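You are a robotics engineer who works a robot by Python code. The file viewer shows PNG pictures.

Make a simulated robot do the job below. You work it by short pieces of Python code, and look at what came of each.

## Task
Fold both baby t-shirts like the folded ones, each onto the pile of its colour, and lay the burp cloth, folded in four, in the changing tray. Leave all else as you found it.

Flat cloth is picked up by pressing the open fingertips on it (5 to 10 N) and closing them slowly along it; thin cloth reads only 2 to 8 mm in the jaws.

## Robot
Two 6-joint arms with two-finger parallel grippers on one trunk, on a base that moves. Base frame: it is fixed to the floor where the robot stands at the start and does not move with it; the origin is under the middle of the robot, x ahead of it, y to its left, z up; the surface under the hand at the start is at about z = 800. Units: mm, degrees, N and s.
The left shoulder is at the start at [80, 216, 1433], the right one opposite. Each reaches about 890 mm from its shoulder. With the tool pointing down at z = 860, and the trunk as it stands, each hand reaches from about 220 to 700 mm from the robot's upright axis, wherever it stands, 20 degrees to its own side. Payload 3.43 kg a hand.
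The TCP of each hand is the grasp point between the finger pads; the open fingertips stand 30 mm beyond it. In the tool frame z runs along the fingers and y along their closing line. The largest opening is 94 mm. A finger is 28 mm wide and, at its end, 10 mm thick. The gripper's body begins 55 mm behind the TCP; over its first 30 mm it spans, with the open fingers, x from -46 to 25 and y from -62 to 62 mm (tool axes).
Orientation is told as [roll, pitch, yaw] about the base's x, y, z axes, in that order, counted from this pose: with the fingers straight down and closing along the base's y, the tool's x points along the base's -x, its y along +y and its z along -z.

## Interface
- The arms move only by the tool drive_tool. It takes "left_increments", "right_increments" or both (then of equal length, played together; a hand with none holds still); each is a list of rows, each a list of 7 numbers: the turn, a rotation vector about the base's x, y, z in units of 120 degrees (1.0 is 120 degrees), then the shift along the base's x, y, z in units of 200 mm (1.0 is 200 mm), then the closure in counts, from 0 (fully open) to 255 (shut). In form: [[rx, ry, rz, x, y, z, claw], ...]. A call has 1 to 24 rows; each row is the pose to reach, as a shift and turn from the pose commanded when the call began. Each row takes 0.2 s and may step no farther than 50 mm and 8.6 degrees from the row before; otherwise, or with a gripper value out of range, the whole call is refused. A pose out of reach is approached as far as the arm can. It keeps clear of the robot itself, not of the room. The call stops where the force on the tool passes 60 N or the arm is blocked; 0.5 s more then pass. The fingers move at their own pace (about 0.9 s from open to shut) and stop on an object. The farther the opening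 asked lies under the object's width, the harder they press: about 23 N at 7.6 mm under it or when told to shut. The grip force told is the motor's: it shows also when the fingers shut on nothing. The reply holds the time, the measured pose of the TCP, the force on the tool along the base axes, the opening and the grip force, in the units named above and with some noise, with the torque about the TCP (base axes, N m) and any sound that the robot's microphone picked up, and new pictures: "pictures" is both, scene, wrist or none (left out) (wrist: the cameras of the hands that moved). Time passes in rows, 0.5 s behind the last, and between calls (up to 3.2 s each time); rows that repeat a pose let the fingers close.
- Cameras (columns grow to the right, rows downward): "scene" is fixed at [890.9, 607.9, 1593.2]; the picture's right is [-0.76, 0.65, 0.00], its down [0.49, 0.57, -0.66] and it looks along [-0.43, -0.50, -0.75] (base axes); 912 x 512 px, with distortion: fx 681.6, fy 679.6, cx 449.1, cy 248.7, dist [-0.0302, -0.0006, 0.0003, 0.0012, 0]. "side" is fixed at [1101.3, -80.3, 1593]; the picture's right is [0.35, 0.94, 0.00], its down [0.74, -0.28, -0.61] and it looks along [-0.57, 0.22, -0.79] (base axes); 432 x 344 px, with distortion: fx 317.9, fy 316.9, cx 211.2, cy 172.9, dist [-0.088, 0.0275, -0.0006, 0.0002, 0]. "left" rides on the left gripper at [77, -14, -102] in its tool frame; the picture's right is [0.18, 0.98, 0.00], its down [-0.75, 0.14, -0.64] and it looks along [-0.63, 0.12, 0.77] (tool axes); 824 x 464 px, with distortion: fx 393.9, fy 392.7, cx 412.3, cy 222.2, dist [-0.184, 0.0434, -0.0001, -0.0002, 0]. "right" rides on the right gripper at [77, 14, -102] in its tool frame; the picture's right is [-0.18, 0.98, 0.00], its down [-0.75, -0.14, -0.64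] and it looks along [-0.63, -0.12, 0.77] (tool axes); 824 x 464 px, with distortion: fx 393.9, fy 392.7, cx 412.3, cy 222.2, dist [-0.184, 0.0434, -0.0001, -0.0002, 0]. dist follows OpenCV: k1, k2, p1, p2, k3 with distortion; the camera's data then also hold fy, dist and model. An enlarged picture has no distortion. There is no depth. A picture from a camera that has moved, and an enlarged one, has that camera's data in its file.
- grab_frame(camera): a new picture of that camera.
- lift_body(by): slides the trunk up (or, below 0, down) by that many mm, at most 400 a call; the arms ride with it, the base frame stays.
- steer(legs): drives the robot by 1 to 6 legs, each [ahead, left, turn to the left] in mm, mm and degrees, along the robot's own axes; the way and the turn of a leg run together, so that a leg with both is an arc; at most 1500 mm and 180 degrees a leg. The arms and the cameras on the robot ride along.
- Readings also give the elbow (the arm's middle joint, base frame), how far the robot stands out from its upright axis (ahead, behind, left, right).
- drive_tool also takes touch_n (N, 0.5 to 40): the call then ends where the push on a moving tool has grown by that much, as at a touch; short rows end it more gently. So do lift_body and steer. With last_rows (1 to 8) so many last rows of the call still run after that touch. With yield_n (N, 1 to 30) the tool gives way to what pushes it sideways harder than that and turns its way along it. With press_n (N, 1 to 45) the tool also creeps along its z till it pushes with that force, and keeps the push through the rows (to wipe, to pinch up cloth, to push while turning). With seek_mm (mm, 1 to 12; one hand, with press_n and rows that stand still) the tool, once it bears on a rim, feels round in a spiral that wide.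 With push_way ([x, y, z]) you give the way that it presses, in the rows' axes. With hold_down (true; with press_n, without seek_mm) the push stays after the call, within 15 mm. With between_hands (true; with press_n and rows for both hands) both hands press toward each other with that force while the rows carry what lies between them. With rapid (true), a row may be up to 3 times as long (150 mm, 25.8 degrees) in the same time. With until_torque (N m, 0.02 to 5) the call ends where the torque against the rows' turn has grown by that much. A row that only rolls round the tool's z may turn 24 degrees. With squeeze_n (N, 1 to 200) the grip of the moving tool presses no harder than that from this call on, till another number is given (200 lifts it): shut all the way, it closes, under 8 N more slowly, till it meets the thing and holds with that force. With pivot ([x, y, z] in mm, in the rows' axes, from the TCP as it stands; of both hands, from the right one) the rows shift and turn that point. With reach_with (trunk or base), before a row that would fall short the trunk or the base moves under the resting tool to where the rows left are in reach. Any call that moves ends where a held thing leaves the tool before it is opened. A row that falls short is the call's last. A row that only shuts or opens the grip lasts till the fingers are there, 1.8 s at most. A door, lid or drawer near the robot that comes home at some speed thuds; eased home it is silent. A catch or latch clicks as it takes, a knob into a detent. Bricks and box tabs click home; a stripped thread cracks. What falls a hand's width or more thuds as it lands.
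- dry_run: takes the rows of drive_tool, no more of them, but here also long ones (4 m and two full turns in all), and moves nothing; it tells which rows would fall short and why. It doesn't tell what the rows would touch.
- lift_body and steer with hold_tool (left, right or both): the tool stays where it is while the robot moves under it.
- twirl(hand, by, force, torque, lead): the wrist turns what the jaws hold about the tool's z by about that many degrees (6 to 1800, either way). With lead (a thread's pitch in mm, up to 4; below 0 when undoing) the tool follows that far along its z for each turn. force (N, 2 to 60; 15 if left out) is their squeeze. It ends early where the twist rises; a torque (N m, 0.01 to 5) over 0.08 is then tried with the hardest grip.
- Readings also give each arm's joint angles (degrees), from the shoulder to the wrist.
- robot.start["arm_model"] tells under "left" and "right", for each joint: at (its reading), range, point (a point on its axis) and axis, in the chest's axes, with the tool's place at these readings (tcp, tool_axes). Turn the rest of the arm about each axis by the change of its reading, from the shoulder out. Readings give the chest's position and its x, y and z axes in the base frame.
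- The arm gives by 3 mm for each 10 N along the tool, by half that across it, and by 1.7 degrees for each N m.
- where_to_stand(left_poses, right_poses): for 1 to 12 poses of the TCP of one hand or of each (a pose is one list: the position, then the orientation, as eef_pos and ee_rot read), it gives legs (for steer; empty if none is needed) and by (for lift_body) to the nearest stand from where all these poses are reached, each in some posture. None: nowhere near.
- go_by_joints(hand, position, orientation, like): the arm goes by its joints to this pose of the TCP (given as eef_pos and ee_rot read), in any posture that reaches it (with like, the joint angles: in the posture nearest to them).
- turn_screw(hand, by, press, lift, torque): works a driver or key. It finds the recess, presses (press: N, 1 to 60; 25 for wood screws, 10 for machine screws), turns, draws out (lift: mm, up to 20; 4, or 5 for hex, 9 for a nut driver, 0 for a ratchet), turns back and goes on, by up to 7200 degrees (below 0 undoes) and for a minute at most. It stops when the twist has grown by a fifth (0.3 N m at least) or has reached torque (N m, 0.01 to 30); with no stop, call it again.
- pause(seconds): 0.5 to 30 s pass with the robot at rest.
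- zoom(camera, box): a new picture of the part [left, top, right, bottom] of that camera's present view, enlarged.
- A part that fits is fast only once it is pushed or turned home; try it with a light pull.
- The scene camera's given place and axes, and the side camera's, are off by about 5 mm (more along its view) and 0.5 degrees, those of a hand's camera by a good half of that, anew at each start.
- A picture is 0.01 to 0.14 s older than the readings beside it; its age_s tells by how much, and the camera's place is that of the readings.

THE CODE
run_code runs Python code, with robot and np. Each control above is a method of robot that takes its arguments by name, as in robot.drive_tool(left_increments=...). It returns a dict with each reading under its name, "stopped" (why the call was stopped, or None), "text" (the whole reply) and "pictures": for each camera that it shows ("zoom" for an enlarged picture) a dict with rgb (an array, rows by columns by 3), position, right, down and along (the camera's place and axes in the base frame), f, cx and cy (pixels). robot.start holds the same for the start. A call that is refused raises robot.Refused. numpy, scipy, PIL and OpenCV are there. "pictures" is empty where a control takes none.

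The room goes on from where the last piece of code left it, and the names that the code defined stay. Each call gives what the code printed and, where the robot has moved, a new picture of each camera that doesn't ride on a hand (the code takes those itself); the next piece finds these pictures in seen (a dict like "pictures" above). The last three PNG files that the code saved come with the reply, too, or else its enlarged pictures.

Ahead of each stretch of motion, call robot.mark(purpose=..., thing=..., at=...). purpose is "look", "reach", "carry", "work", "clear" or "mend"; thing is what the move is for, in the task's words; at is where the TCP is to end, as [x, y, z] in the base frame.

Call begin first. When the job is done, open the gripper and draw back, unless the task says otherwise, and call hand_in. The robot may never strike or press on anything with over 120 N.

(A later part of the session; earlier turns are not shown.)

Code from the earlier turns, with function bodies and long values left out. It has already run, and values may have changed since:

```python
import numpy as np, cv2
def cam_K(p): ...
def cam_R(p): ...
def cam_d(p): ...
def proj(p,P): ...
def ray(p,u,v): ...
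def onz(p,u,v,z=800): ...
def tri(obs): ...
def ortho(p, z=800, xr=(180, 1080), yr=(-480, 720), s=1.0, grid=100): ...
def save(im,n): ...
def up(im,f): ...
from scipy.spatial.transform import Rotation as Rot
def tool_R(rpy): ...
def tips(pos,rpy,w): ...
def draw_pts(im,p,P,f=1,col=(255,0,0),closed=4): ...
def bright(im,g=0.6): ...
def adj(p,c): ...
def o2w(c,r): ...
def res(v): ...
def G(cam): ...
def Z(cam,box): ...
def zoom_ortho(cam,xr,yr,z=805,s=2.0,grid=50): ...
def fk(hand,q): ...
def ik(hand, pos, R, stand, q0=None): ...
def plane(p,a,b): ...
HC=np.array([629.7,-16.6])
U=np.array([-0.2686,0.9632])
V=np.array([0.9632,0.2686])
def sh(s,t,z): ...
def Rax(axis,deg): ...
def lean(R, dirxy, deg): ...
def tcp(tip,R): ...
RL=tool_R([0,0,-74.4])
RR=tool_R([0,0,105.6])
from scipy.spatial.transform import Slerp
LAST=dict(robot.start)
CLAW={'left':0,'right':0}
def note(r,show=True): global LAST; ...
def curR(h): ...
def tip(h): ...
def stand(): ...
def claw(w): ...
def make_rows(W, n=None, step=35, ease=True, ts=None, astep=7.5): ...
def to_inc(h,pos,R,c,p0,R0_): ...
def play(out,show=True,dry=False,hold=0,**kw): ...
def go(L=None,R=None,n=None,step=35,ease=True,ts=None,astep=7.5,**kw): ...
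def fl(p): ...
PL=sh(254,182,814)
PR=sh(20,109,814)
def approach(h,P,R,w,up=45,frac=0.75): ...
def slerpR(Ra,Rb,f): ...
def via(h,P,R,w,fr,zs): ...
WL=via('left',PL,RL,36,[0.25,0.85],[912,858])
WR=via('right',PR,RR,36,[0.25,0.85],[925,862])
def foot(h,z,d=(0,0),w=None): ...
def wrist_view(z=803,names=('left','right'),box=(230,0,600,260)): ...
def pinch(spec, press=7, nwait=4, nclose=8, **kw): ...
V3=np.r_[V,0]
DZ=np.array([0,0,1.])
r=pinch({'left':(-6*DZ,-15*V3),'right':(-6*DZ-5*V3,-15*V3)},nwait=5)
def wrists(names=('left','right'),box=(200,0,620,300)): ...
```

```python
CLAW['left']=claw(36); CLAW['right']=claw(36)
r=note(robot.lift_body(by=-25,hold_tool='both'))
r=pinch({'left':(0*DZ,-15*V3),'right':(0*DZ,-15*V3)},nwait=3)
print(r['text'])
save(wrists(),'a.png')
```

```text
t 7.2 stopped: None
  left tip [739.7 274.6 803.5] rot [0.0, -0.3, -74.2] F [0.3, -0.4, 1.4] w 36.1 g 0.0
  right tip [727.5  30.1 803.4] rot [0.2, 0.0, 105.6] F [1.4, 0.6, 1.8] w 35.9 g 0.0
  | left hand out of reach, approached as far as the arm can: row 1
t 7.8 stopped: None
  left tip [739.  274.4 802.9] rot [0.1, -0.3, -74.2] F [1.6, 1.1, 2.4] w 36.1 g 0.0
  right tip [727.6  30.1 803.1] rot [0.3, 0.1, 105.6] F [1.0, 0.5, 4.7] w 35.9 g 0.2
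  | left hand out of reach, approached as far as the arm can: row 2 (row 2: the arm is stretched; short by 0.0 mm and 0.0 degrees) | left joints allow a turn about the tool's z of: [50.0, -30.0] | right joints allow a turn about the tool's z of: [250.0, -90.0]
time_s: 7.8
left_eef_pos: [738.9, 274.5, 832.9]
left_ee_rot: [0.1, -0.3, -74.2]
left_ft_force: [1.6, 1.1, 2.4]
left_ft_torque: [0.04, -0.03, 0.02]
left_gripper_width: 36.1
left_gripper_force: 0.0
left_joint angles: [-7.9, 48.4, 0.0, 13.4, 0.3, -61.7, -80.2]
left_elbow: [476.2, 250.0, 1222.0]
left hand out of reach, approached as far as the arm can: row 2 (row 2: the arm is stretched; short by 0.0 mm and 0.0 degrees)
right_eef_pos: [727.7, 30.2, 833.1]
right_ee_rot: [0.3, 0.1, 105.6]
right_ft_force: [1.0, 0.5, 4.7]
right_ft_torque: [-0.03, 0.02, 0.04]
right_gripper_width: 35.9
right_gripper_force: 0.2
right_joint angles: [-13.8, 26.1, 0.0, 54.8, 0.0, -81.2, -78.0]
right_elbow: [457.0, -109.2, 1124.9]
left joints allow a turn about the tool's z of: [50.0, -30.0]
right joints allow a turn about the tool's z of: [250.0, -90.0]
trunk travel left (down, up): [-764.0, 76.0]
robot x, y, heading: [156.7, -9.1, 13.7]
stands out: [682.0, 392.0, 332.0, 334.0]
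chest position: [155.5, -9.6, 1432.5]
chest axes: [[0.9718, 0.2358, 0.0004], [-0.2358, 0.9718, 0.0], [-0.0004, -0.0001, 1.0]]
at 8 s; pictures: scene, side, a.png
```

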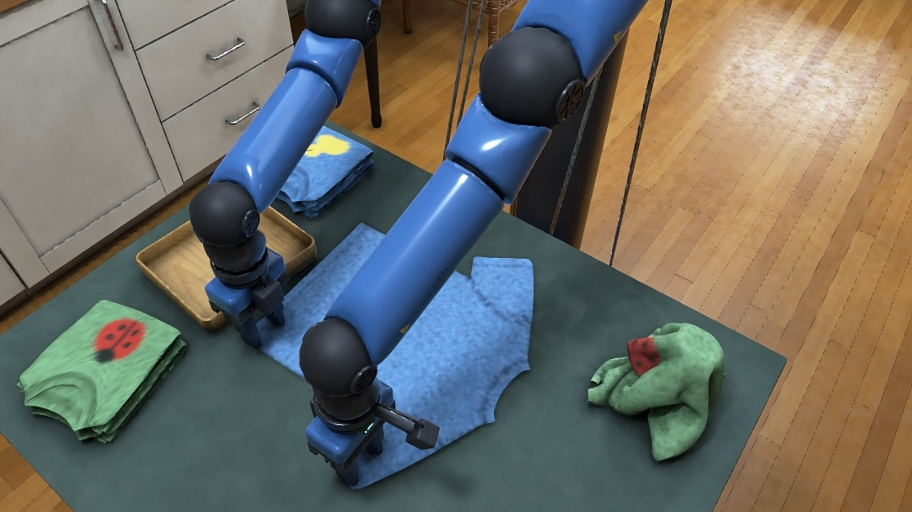

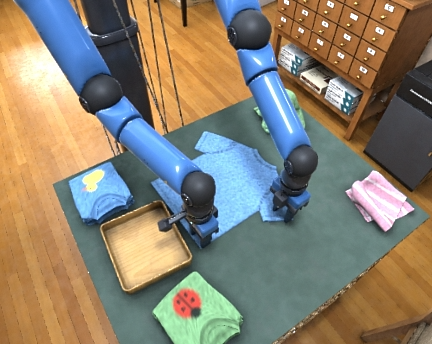

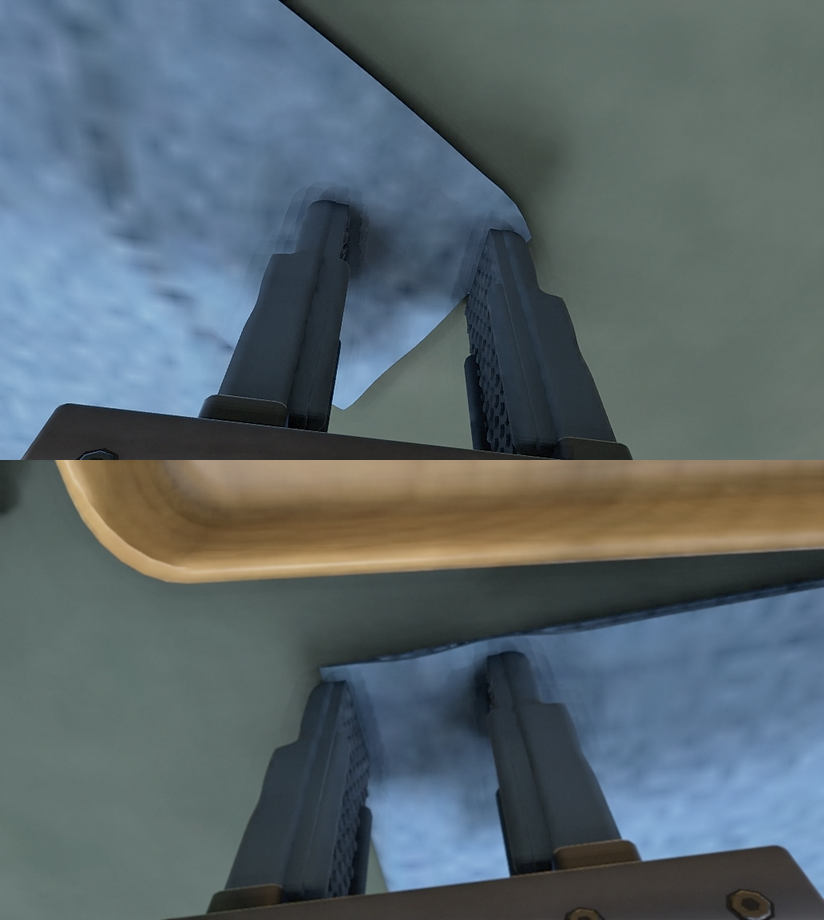

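```python
CLAW['left']=claw(36); CLAW['right']=claw(36)
def bad(r): return bool(r['stopped']) or 'out of reach' in r['text']
robot.mark(purpose='mend',thing='blue baby t-shirt',at=fl(sh(254,182,833)))
r=go(L=[(tip('left')+9*DZ,RL,None)],n=1)
r=note(robot.lift_body(by=-25,hold_tool='both')); print(LAST['chest position'],LAST['left_joint angles'])
if not bad(r):
    robot.mark(purpose='reach',thing='blue baby t-shirt',at=fl(sh(254,166,833)))
    r=pinch({'left':((804-tip('left')[2])*DZ,-15*V3),'right':(0*DZ,-15*V3)},nwait=4)
    print(r['text'])
    save(wrists(),'a.png')
```

```text
t 8.7 stopped: None
  left tip [739.3 272.3 810.1] rot [-0.2, 0.0, -74.8] F [0.0, 0.0, -0.2] w 36.1 g 0.0
  right tip [727.7  30.2 803. ] rot [0.3, 0.2, 105.5] F [-0.1, 0.0, 7.0] w 35.9 g 0.1
  | left joints allow a turn about the tool's z of: [90.0, -250.0]
t 9.8 stopped: None
  left tip [738.6 272.8 810.1] rot [-0.1, 0.0, -74.8] F [0.3, -0.1, -0.4] w 36.1 g 0.2
  right tip [727.8  30.2 803.1] rot [0.3, 0.2, 105.5] F [0.6, -1.0, 5.5] w 36.1 g 0.1
[155.7, -9.2, 1407.6] [-8.1, 38.9, 0.0, 38.9, -0.1, -77.9, -80.3]
t 12.8 stopped: None
  left tip [726.5 269.8 802.4] rot [0.5, 0.4, -74.8] F [3.0, 1.6, 6.9] w 3.0 g 5.4
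  right tip [715.3  27.  802.7] rot [-0.2, 0.0, 105.4] F [2.9, 1.1, 8.6] w 4.6 g 5.3
  | left joints allow a turn about the tool's z of: [90.0, -250.0] | right joints allow a turn about the tool's z of: [250.0, -90.0]
time_s: 12.8
left_eef_pos: [726.3, 269.5, 832.4]
left_ee_rot: [0.5, 0.4, -74.8]
left_ft_force: [3.0, 1.6, 6.9]
left_mean force: [2.98, 1.25, 7.22]
left_ft_torque: [-0.02, -0.08, 0.01]
left_gripper_width: 3.0
left_gripper_force: 5.4
left_joint angles: [-8.5, 35.6, 0.0, 43.3, -0.5, -78.6, -79.8]
left_elbow: [422.0, 240.9, 1135.1]
right_eef_pos: [715.2, 27.0, 832.7]
right_ee_rot: [-0.2, 0.0, 105.4]
right_ft_force: [2.9, 1.1, 8.6]
right_mean force: [2.64, 0.4, 6.74]
right_ft_torque: [-0.02, -0.09, 0.03]
right_gripper_width: 4.6
right_gripper_force: 5.3
right_joint angles: [-14.2, 22.0, 0.0, 65.9, 0.0, -87.7, -77.6]
right_elbow: [436.5, -121.0, 1084.9]
left joints allow a turn about the tool's z of: [90.0, -250.0]
right joints allow a turn about the tool's z of: [250.0, -90.0]
trunk travel left (down, up): [-739.0, 101.0]
robot x, y, heading: [156.8, -9.0, 13.7]
stands out: [669.0, 392.0, 332.0, 334.0]
chest position: [155.4, -9.4, 1407.7]
chest axes: [[0.9718, 0.2359, 0.0006], [-0.2359, 0.9718, 0.0], [-0.0005, -0.0001, 1.0]]
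at 13 s; pictures: scene, side, a.png
```

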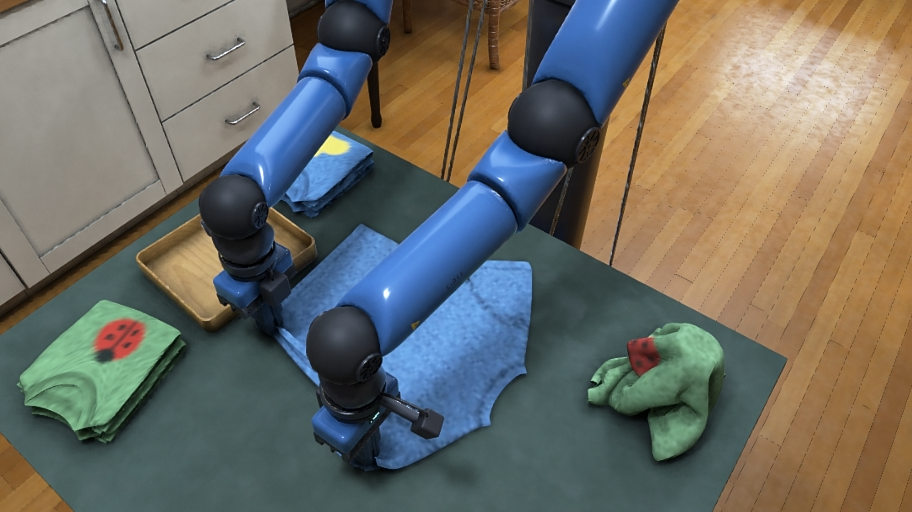

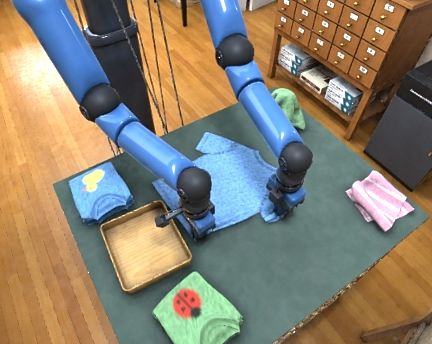

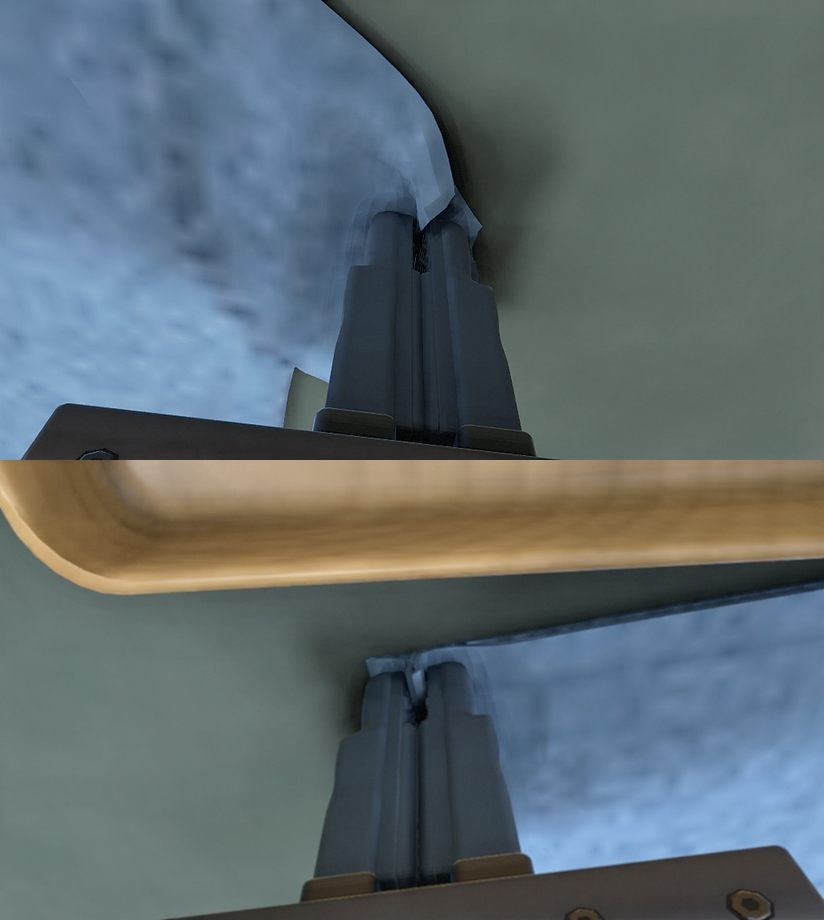

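```python
def tabview(cam,z=803,xr=(330,800),yr=(-100,370),s=2.0,grid=50): return zoom_ortho(cam,xr,yr,z=z,s=s,grid=grid)[0]
def sh_ortho(cam,O,Uv,sr,tr,z=805,sc=2.0,grid=50,pic=None):
    # picture: up = +t, left = +s
    Uv=np.array(Uv,float); Vv=np.array([Uv[1],-Uv[0]])
    if pic is None:
        p=G(cam); c=np.array([[*(O+s*Uv+t*Vv),z] for s in sr for t in tr]); uv=proj(p,c); H,W=p['rgb'].shape[:2]
        l,t=np.clip(uv.min(0)-4,0,[W,H]); r,b=np.clip(uv.max(0)+4,0,[W,H]); pic=Z(cam,[l,t,r,b])
    q=dict(pic); M=np.array([[*Vv,0],[*Uv,0],[0,0,1]])
    q['position']=M@(np.array(pic['position'])-np.r_[O,0])
    for k in ('right','down','along'): q[k]=M@np.array(pic[k])
    return ortho(q,z=z,xr=tr,yr=sr,s=sc,grid=grid)
a=sh_ortho('scene',HC,U,(-40,400),(-240,240),sc=1.5); b=sh_ortho('side',HC,U,(-40,400),(-240,240),sc=1.5)
save(np.hstack([a,b]),'a.png')
```

```text
at 13 s; pictures: a.png
```

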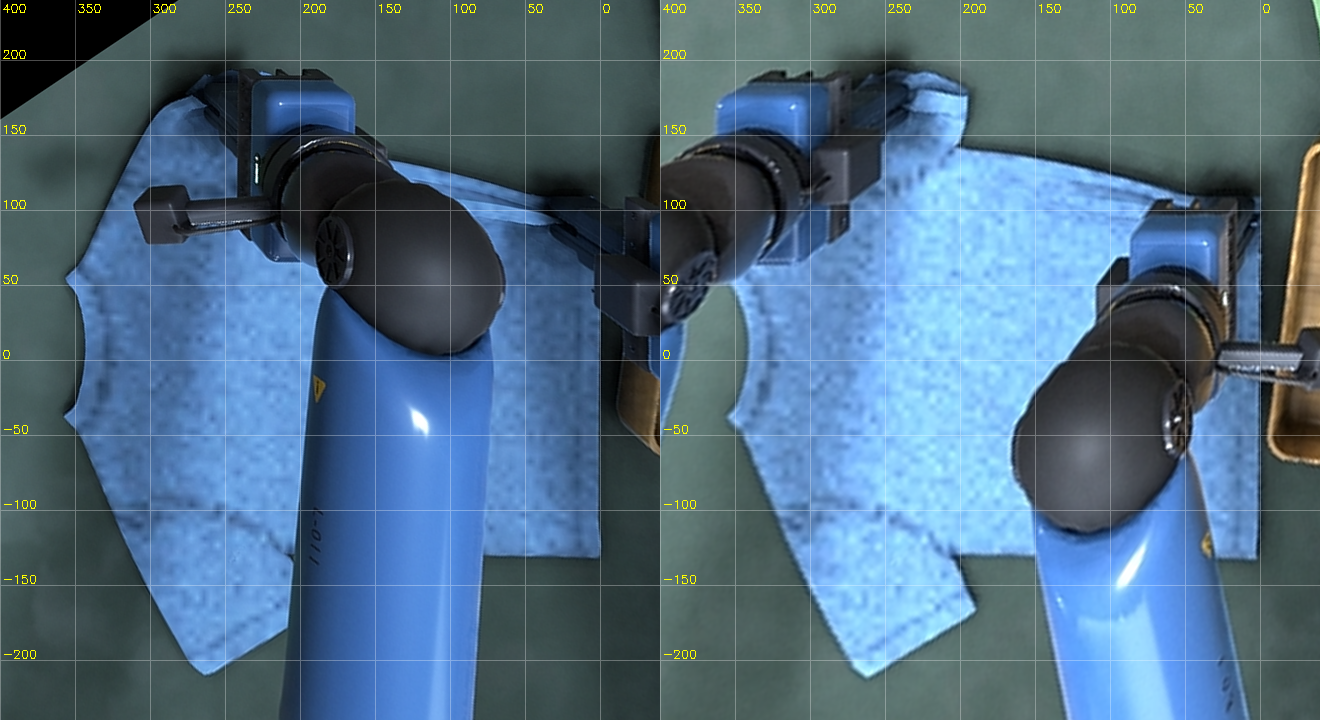

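```python
WL=[(sh(250,t,z),lean(RL,V,a),None) for t,z,a in ((152,846,12),(82,884,30),(22,862,45),(-2,830,55))]
WR=[(sh(19,t,z),lean(RR,V,a),None) for t,z,a in ((90,826,12),(70,842,30),(53,835,45),(45,823,55))]
robot.mark(purpose='work',thing='blue baby t-shirt',at=fl(tcp(WL[-1][0],WL[-1][1])))
r=go(L=WL,R=WR,step=22,astep=5,dry=True)
if 'short' not in r['text']:
    r=go(L=WL,R=WR,step=22,astep=5)
    save(np.vstack([bright(G(h)['rgb'],0.7) for h in ('left','right')]),'a.png')
    save(Z('scene',[220,190,560,490])['rgb'],'b.png')
    save(up(Z('side',[140,120,300,255])['rgb'],2),'c.png')
```

```text
dry 13 rows: every row is in reach
t 16.1 stopped: None
  left tip [559.  224.4 825.2] rot [54.3, -0.2, -74.2] F [1.3, 0.1, 0.1] w 2.9 g 5.2
  right tip [664.3  14.4 819.2] rot [-54.7, -0.1, 105.6] F [-0.2, 0.4, -0.6] w 4.7 g 4.2
  | left joints allow a turn about the tool's z of: [130.0, -200.0] | right joints allow a turn about the tool's z of: [210.0, -130.0]
at 16 s; pictures: scene, side, a.png, b.png, c.png
```

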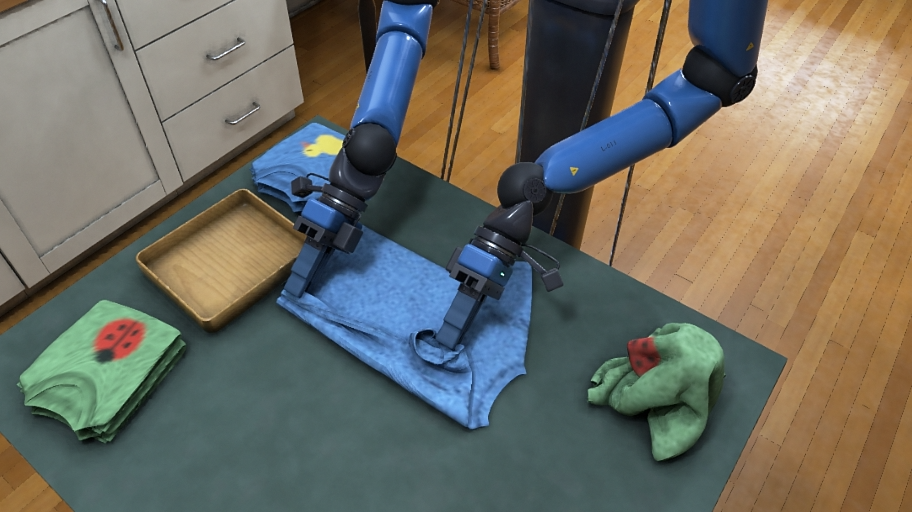

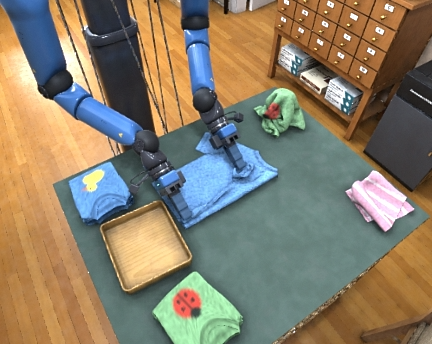

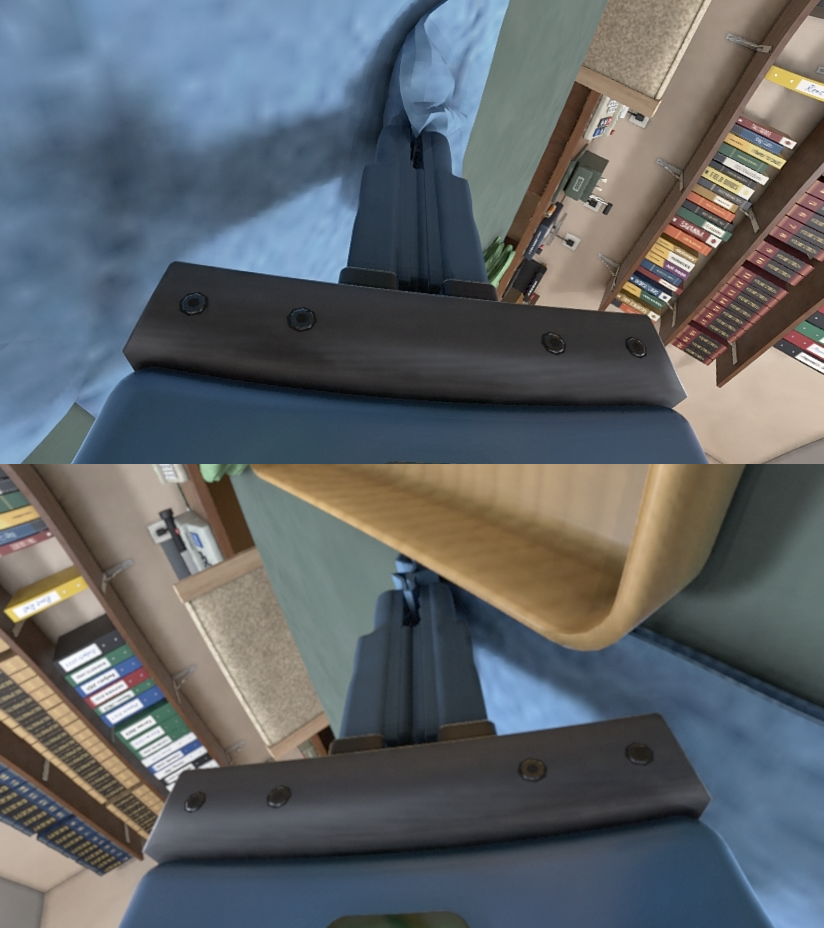

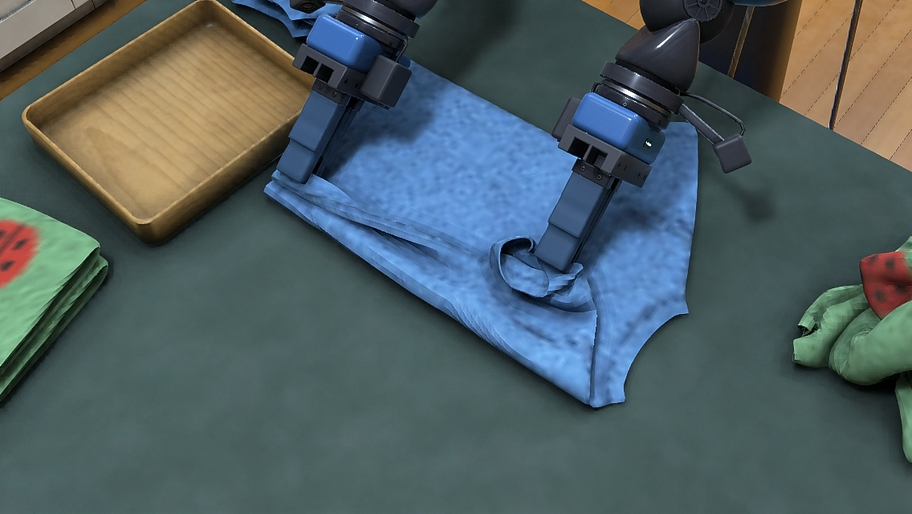

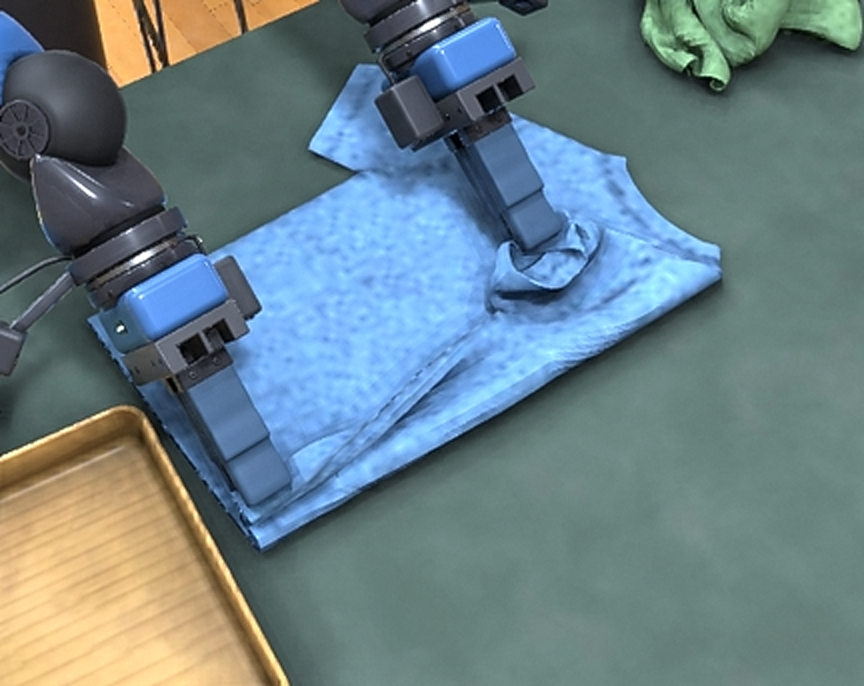

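```python
def both(O=None,Uv=None,sr=(-40,400),tr=(-240,240),sc=1.5,z=808):
    O=HC if O is None else O; Uv=U if Uv is None else Uv
    return np.hstack([sh_ortho(c,O,Uv,sr,tr,z=z,sc=sc) for c in ('scene','side')])
a=sh_ortho('scene',HC,U,(-40,400),(-80,120),sc=2.5,z=808); b=sh_ortho('side',HC,U,(-40,400),(-80,120),sc=2.5,z=808)
save(np.vstack([a,b]),'a.png')
save(Z('scene',[255,265,407,351])['rgb'],'b.png'); save(Z('scene',[370,310,522,396])['rgb'],'c.png')
```

```text
at 16 s; pictures: a.png, b.png, c.png
```

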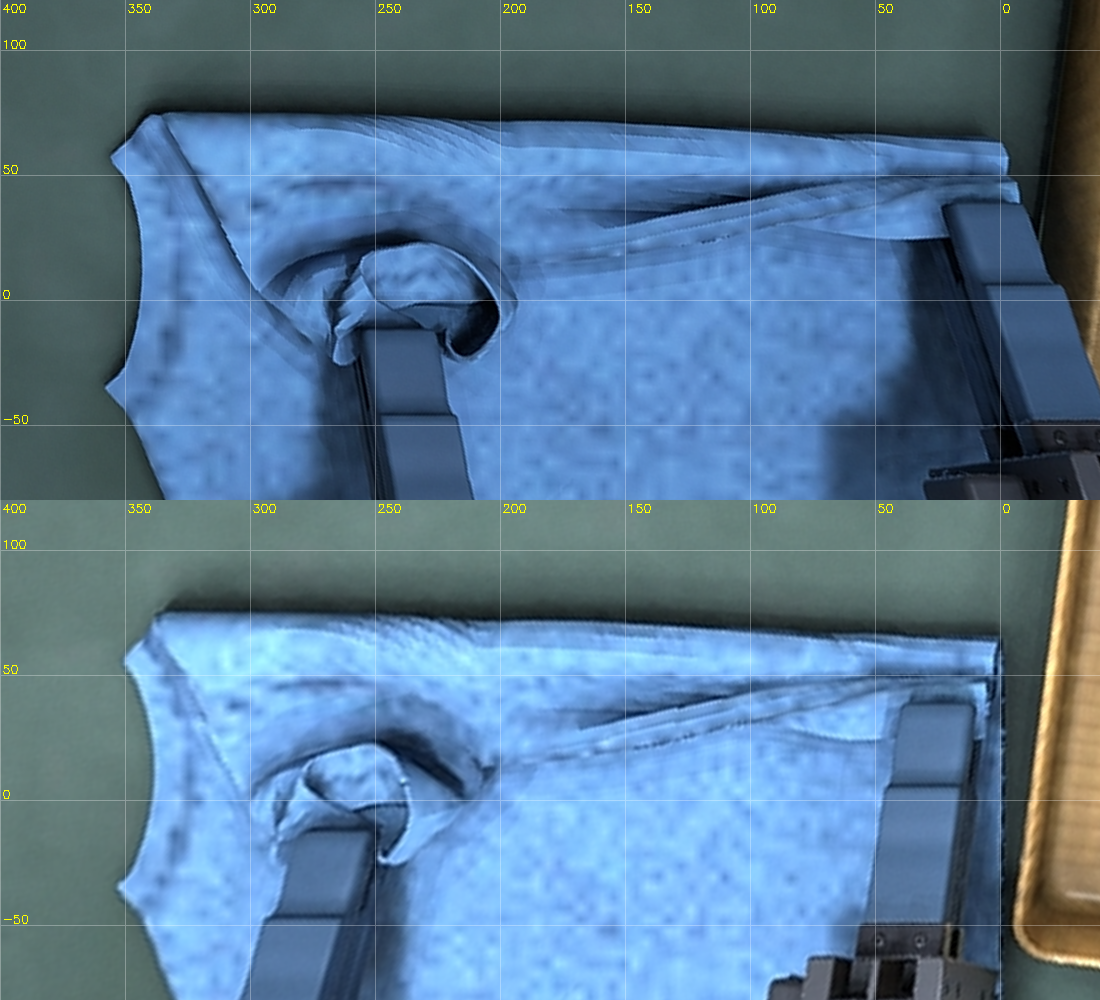

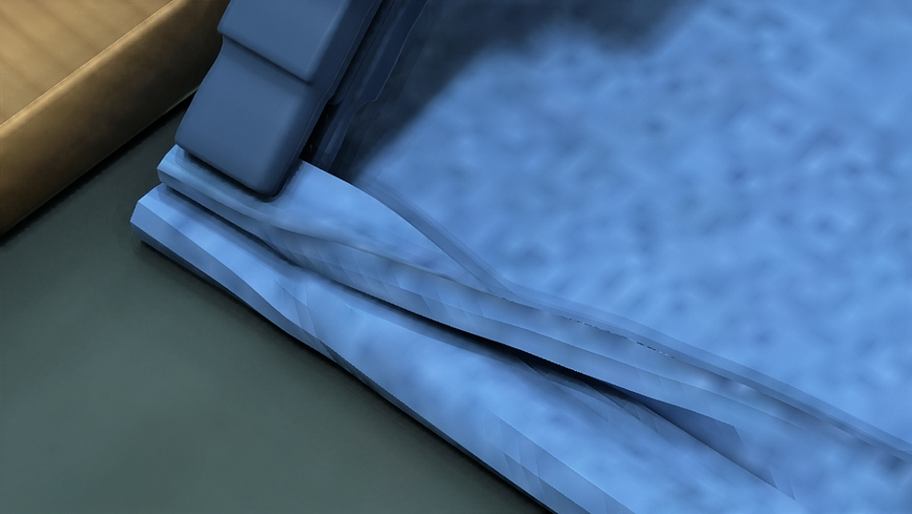

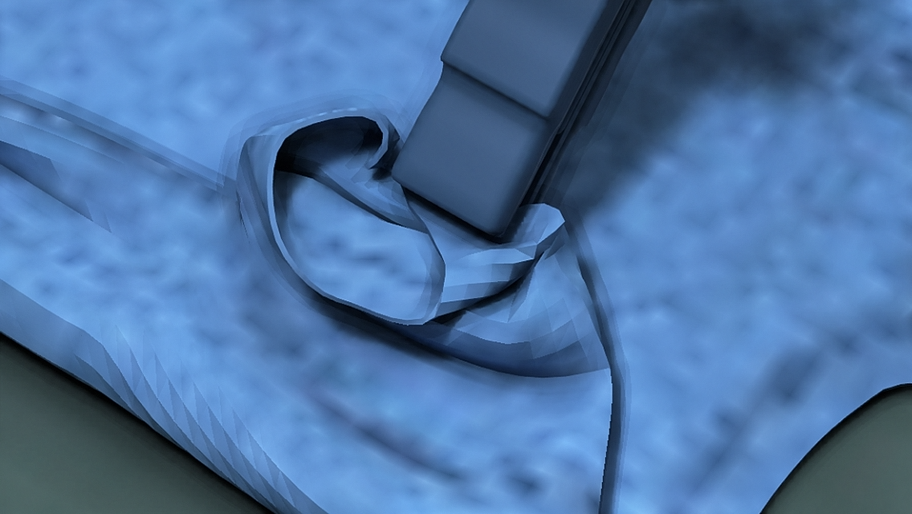

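```python
def upaxis(h):
    y=curR(h)[:,1]; return y if y[2]>0 else -y
W={}
for h in ('left','right'):
    p=tip(h); y=upaxis(h)
    W[h]=[(p+7*y-3*V3,None,22),(p+9*y-28*V3+0*DZ,None,26),(p+9*y-62*V3+14*DZ,lean(RL if h=='left' else RR,V,42),34)]
robot.mark(purpose='clear',thing='blue baby t-shirt',at=fl(tcp(W['left'][-1][0],W['left'][-1][1])))
r=go(L=W['left'],R=W['right'],ts=[3,2,2.5],n=8,ease=False)
save(Z('scene',[220,190,560,490])['rgb'],'b.png')
save(both(),'a.png')
```

```text
t 18.2 stopped: None
  left tip [503.9 206.9 847. ] rot [42.3, -0.1, -74.7] F [0.2, -0.2, -0.1] w 33.5 g 0.0
  right tip [610.8  -3.4 839.8] rot [-42.2, 0.4, 105.6] F [0.2, 0.2, 0.8] w 34.5 g 0.0
  | left joints allow a turn about the tool's z of: [120.0, -220.0] | right joints allow a turn about the tool's z of: [230.0, -110.0]
at 18 s; pictures: scene, side, b.png, a.png
```

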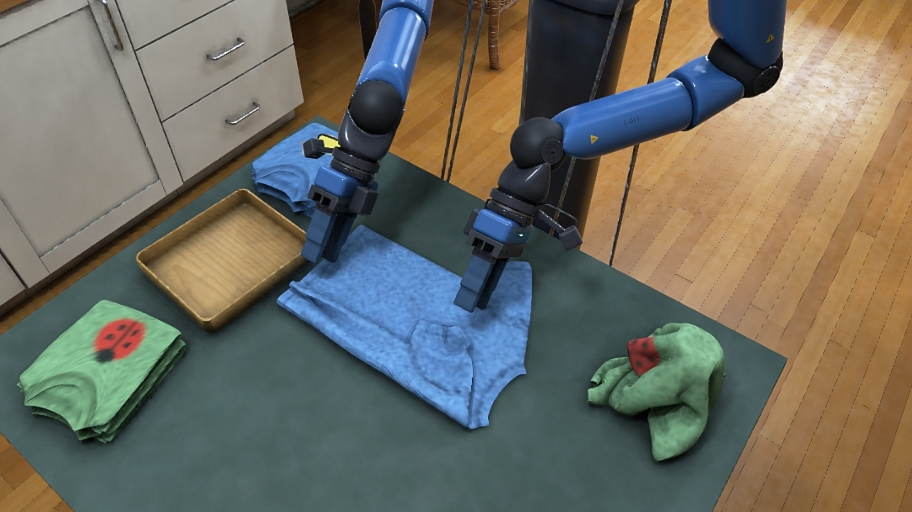

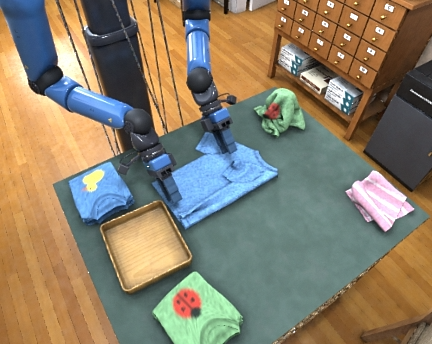

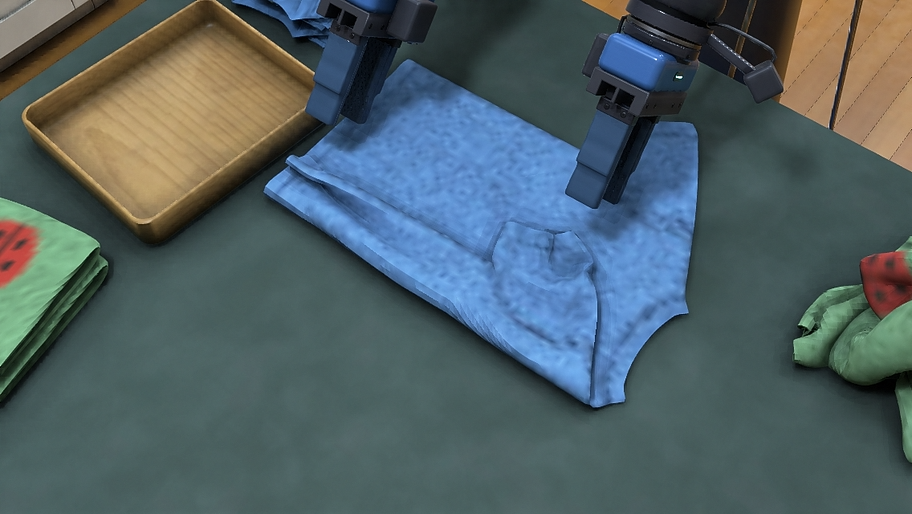

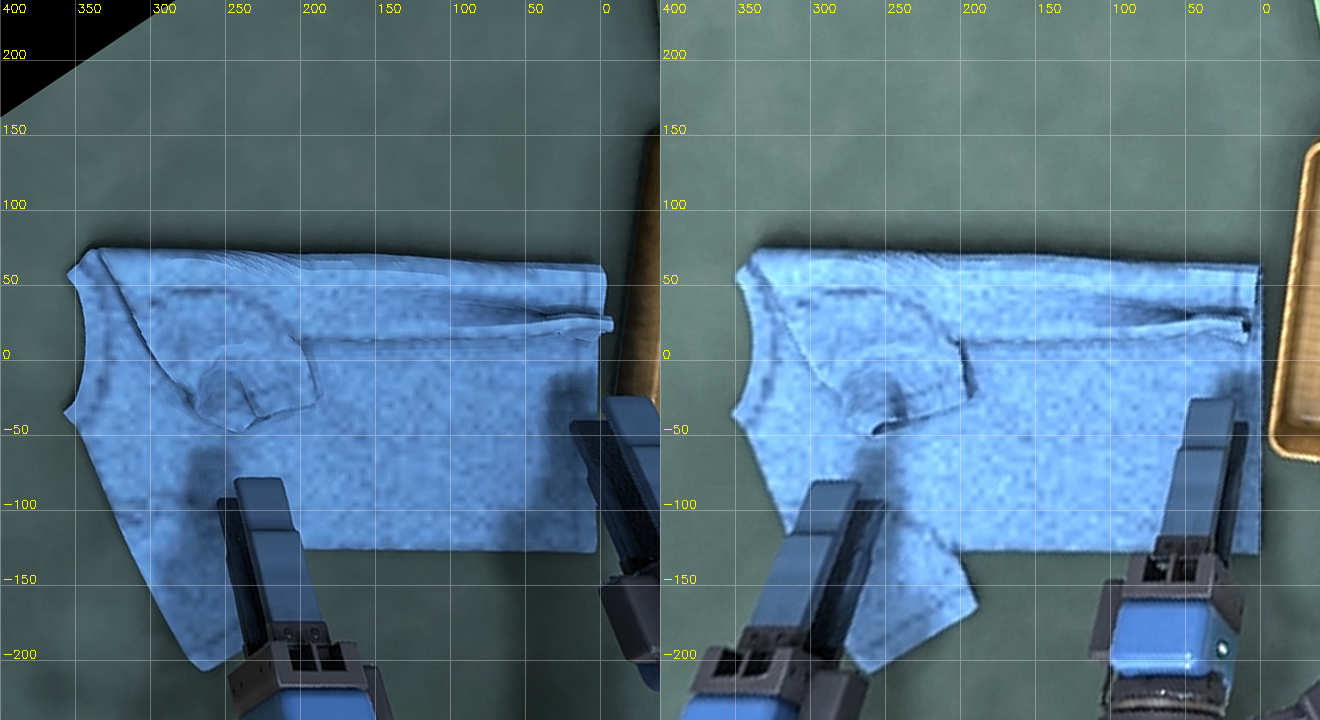

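```python
PL=sh(254,-176,813); PR=sh(20,-106,813)
WL=via('left',PL,RL,36,[0.7],[842]); WR=via('right',PR,RR,32,[0.7],[838])
robot.mark(purpose='reach',thing='blue baby t-shirt',at=fl(sh(254,-160,833)))
r=go(L=WL,R=WR,dry=True)
if 'short' not in r['text']:
    r=go(L=WL,R=WR)
    save(wrist_view(z=804),'a.png')
for nm,hand,P,R in (('top','left',sh(252,-68,884),lean(RL,-V,18)),('end','left',sh(252,6,830),lean(RL,-V,40)),('end','right',sh(20,-49,822),lean(RR,-V,36)),('out','left',sh(252,55,850),lean(RL,-V,25)),('out','right',sh(20,10,830),lean(RR,-V,30))):
    q,e,el=ik(hand,tcp(P,R),R,stand()); print(' ',nm,hand,np.round(P),q.round(0),round(e,1),el.round(0))
```

```text
dry 8 rows: every row is in reach
t 20.3 stopped: None
  left tip [392.  184.6 813.7] rot [0.1, 0.1, -74.3] F [0.6, -0.1, -0.6] w 35.7 g 0.1
  right tip [520.9 -24.9 813.5] rot [0.0, 0.0, 105.8] F [0.5, -0.1, -0.2] w 32.3 g 0.1
  | left joints allow a turn about the tool's z of: [100.0, -230.0] | right joints allow a turn about the tool's z of: [240.0, -100.0]
  top left [497. 208. 884.] [ -12.    1.    0.  104.    5. -115.  -73.] 33.5 [ 226.  220. 1046.]
  end left [568. 228. 830.] [  -8.   35.    0.   40.    7. -114.  -79.] 0.0 [ 418.  241. 1130.]
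  end right [577. -10. 822.] [ -14.   23.    0.   57.    8. -115.  -76.] 13.9 [ 442. -116. 1090.]
  out left [615. 241. 850.] [  -8.   30.    0.   58.    5. -112.  -79.] 0.0 [ 396.  239. 1113.]
  out right [634.   5. 830.] [ -13.   29.    0.   54.    6. -112.  -78.] 0.0 [ 471. -105. 1108.]
at 20 s; pictures: scene, side, a.png
```

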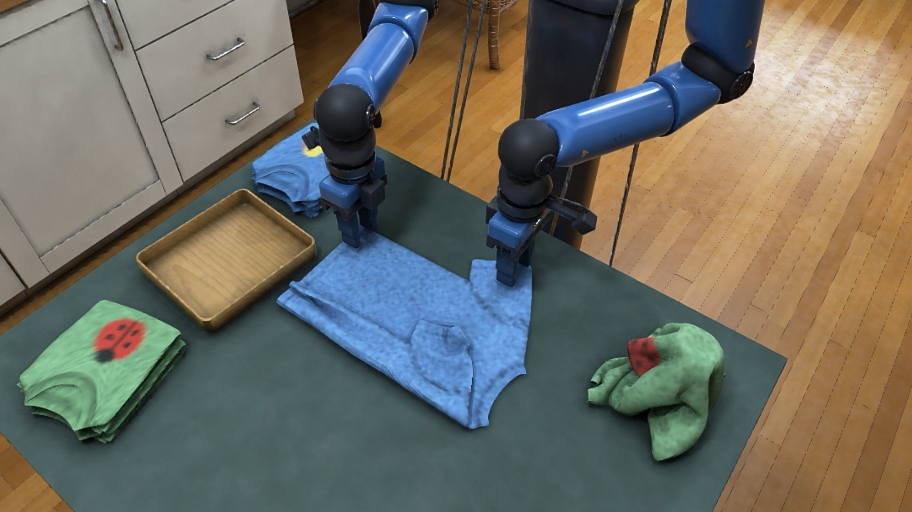

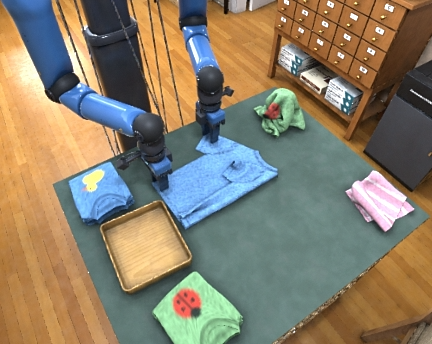

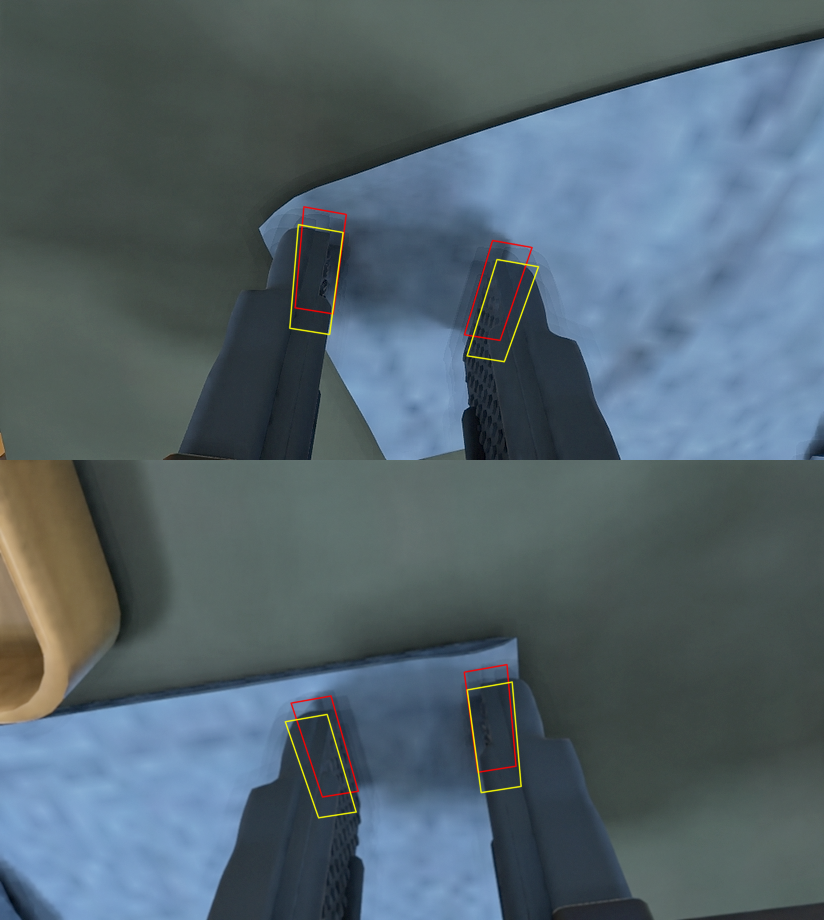

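```python
r=pinch({'left':(-8*DZ-3*V3,18.5*V3),'right':(-8*DZ-3*V3,16*V3)},nwait=4)
save(wrists(),'a.png'); save(both(),'b.png')
def st_(p,O=None,Uv=None):
    O=HC if O is None else O; Uv=U if Uv is None else Uv
    d=np.array(p[:2])-O; return np.array([d@Uv,d@np.array([Uv[1],-Uv[0]])])
print(st_(tip('left')),st_(tip('right')))
```

```text
t 23.3 stopped: None
  left tip [403.9 187.1 802.8] rot [-0.4, 0.0, -74.6] F [-3.0, -1.2, 7.2] w 3.8 g 23.7
  right tip [532.3 -20.8 802.9] rot [0.5, -0.1, 105.9] F [-3.3, -0.7, 5.8] w 3.7 g 23.3
  | left joints allow a turn about the tool's z of: [100.0, -230.0] | right joints allow a turn about the tool's z of: [240.0, -100.0]
[ 256.89698441 -162.7666663 ] [ 22.08652047 -94.91690975]
at 23 s; pictures: scene, side, a.png, b.png
```

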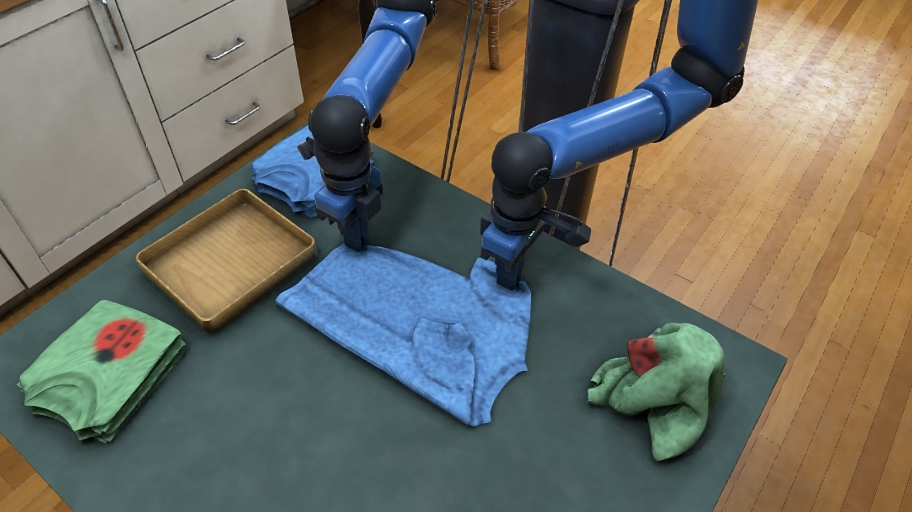

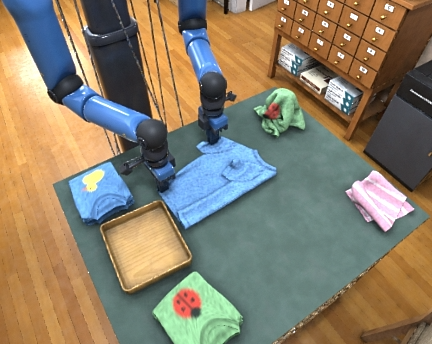

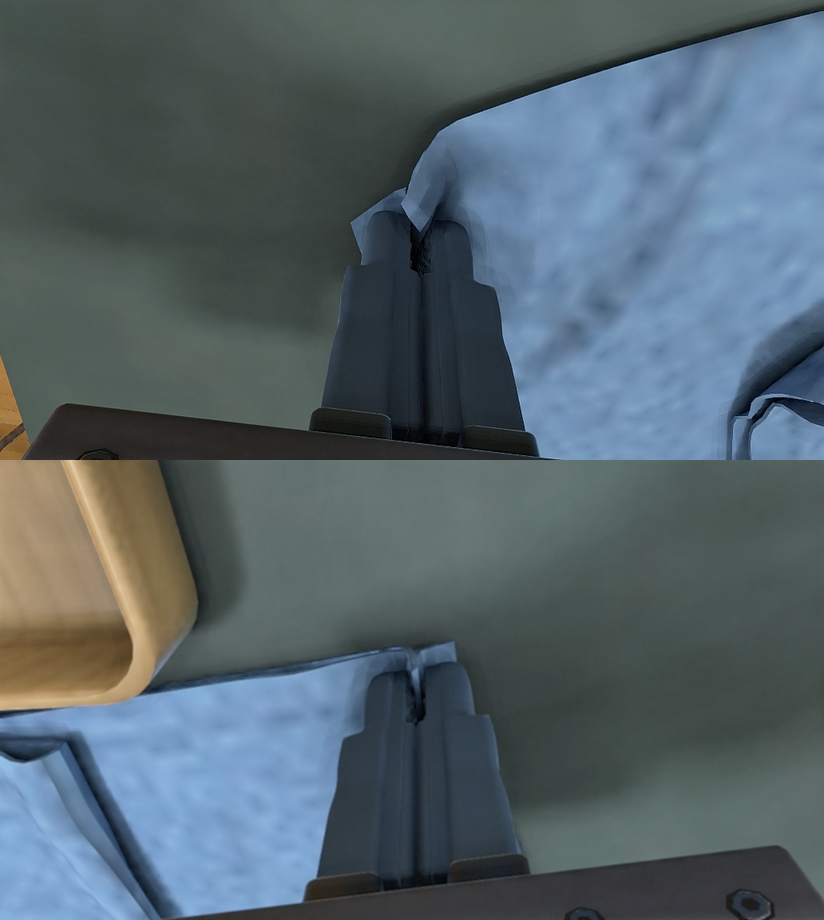

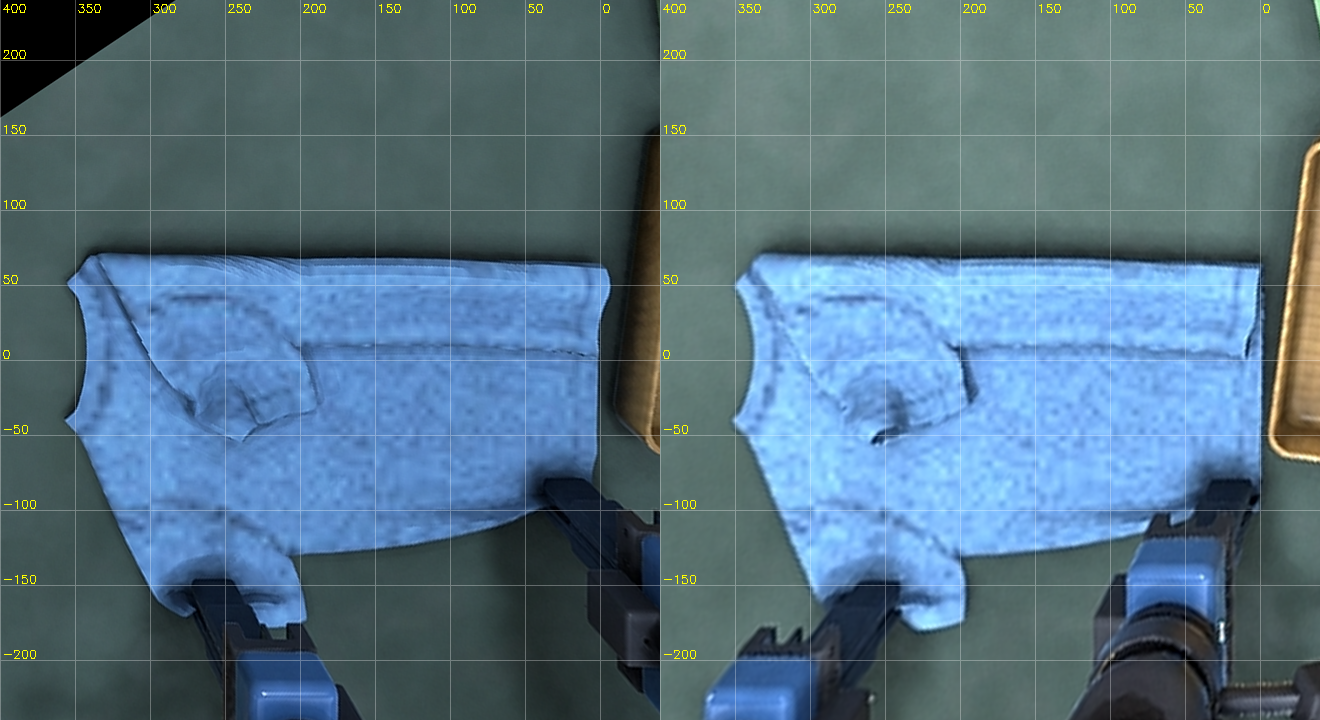

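```python
def bias(h):
    F=np.array(LAST[h+'_ft_force'],float)
    return F*np.array([0.8,0.8,0.6]) if np.linalg.norm(F)>3.5 else np.zeros(3)
bl,br=bias('left'),bias('right')
WL=[(sh(257,t,z)+bl,lean(RL,-V,a),None) for t,z,a in ((-145,843,0),(-75,876,5),(-20,856,22),(3,828,37))]
WR=[(sh(22,t,z)+br,lean(RR,-V,a),None) for t,z,a in ((-91,824,2),(-72,838,12),(-56,831,24),(-49,820,31))]
robot.mark(purpose='work',thing='blue baby t-shirt',at=fl(tcp(WL[-1][0],WL[-1][1])))
r=go(L=WL,R=WR,step=22,astep=5,dry=True)
if 'short' not in r['text']:
    r=go(L=WL,R=WR,step=22,astep=5)
    print(st_(tip('left')),st_(tip('right')))
    save(both(tr=(-140,140)),'a.png')
    save(wrists(),'b.png')
```

```text
dry 14 rows: left hand would fall short: row 8, 9, 10, 11, 12, 13, 14 (row 8: joint 5 at its end (1 is at the shoulder); short by 16.0 mm and 4.0 degrees; the last pose is in reach with the trunk moved by 50.0 mm; with reach_with the robot looks for a place from which the rows are in reach)
right hand would fall short: row 10, 11, 12, 13, 14 (row 10: joint 5 at its end (1 is at the shoulder); short by 5.0 mm and 4.0 degrees; the last pose is in reach with the trunk moved by 50.0 mm; with reach_with the robot looks for a place from which the rows are in reach)
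at 23 s; pictures: scene, side
```

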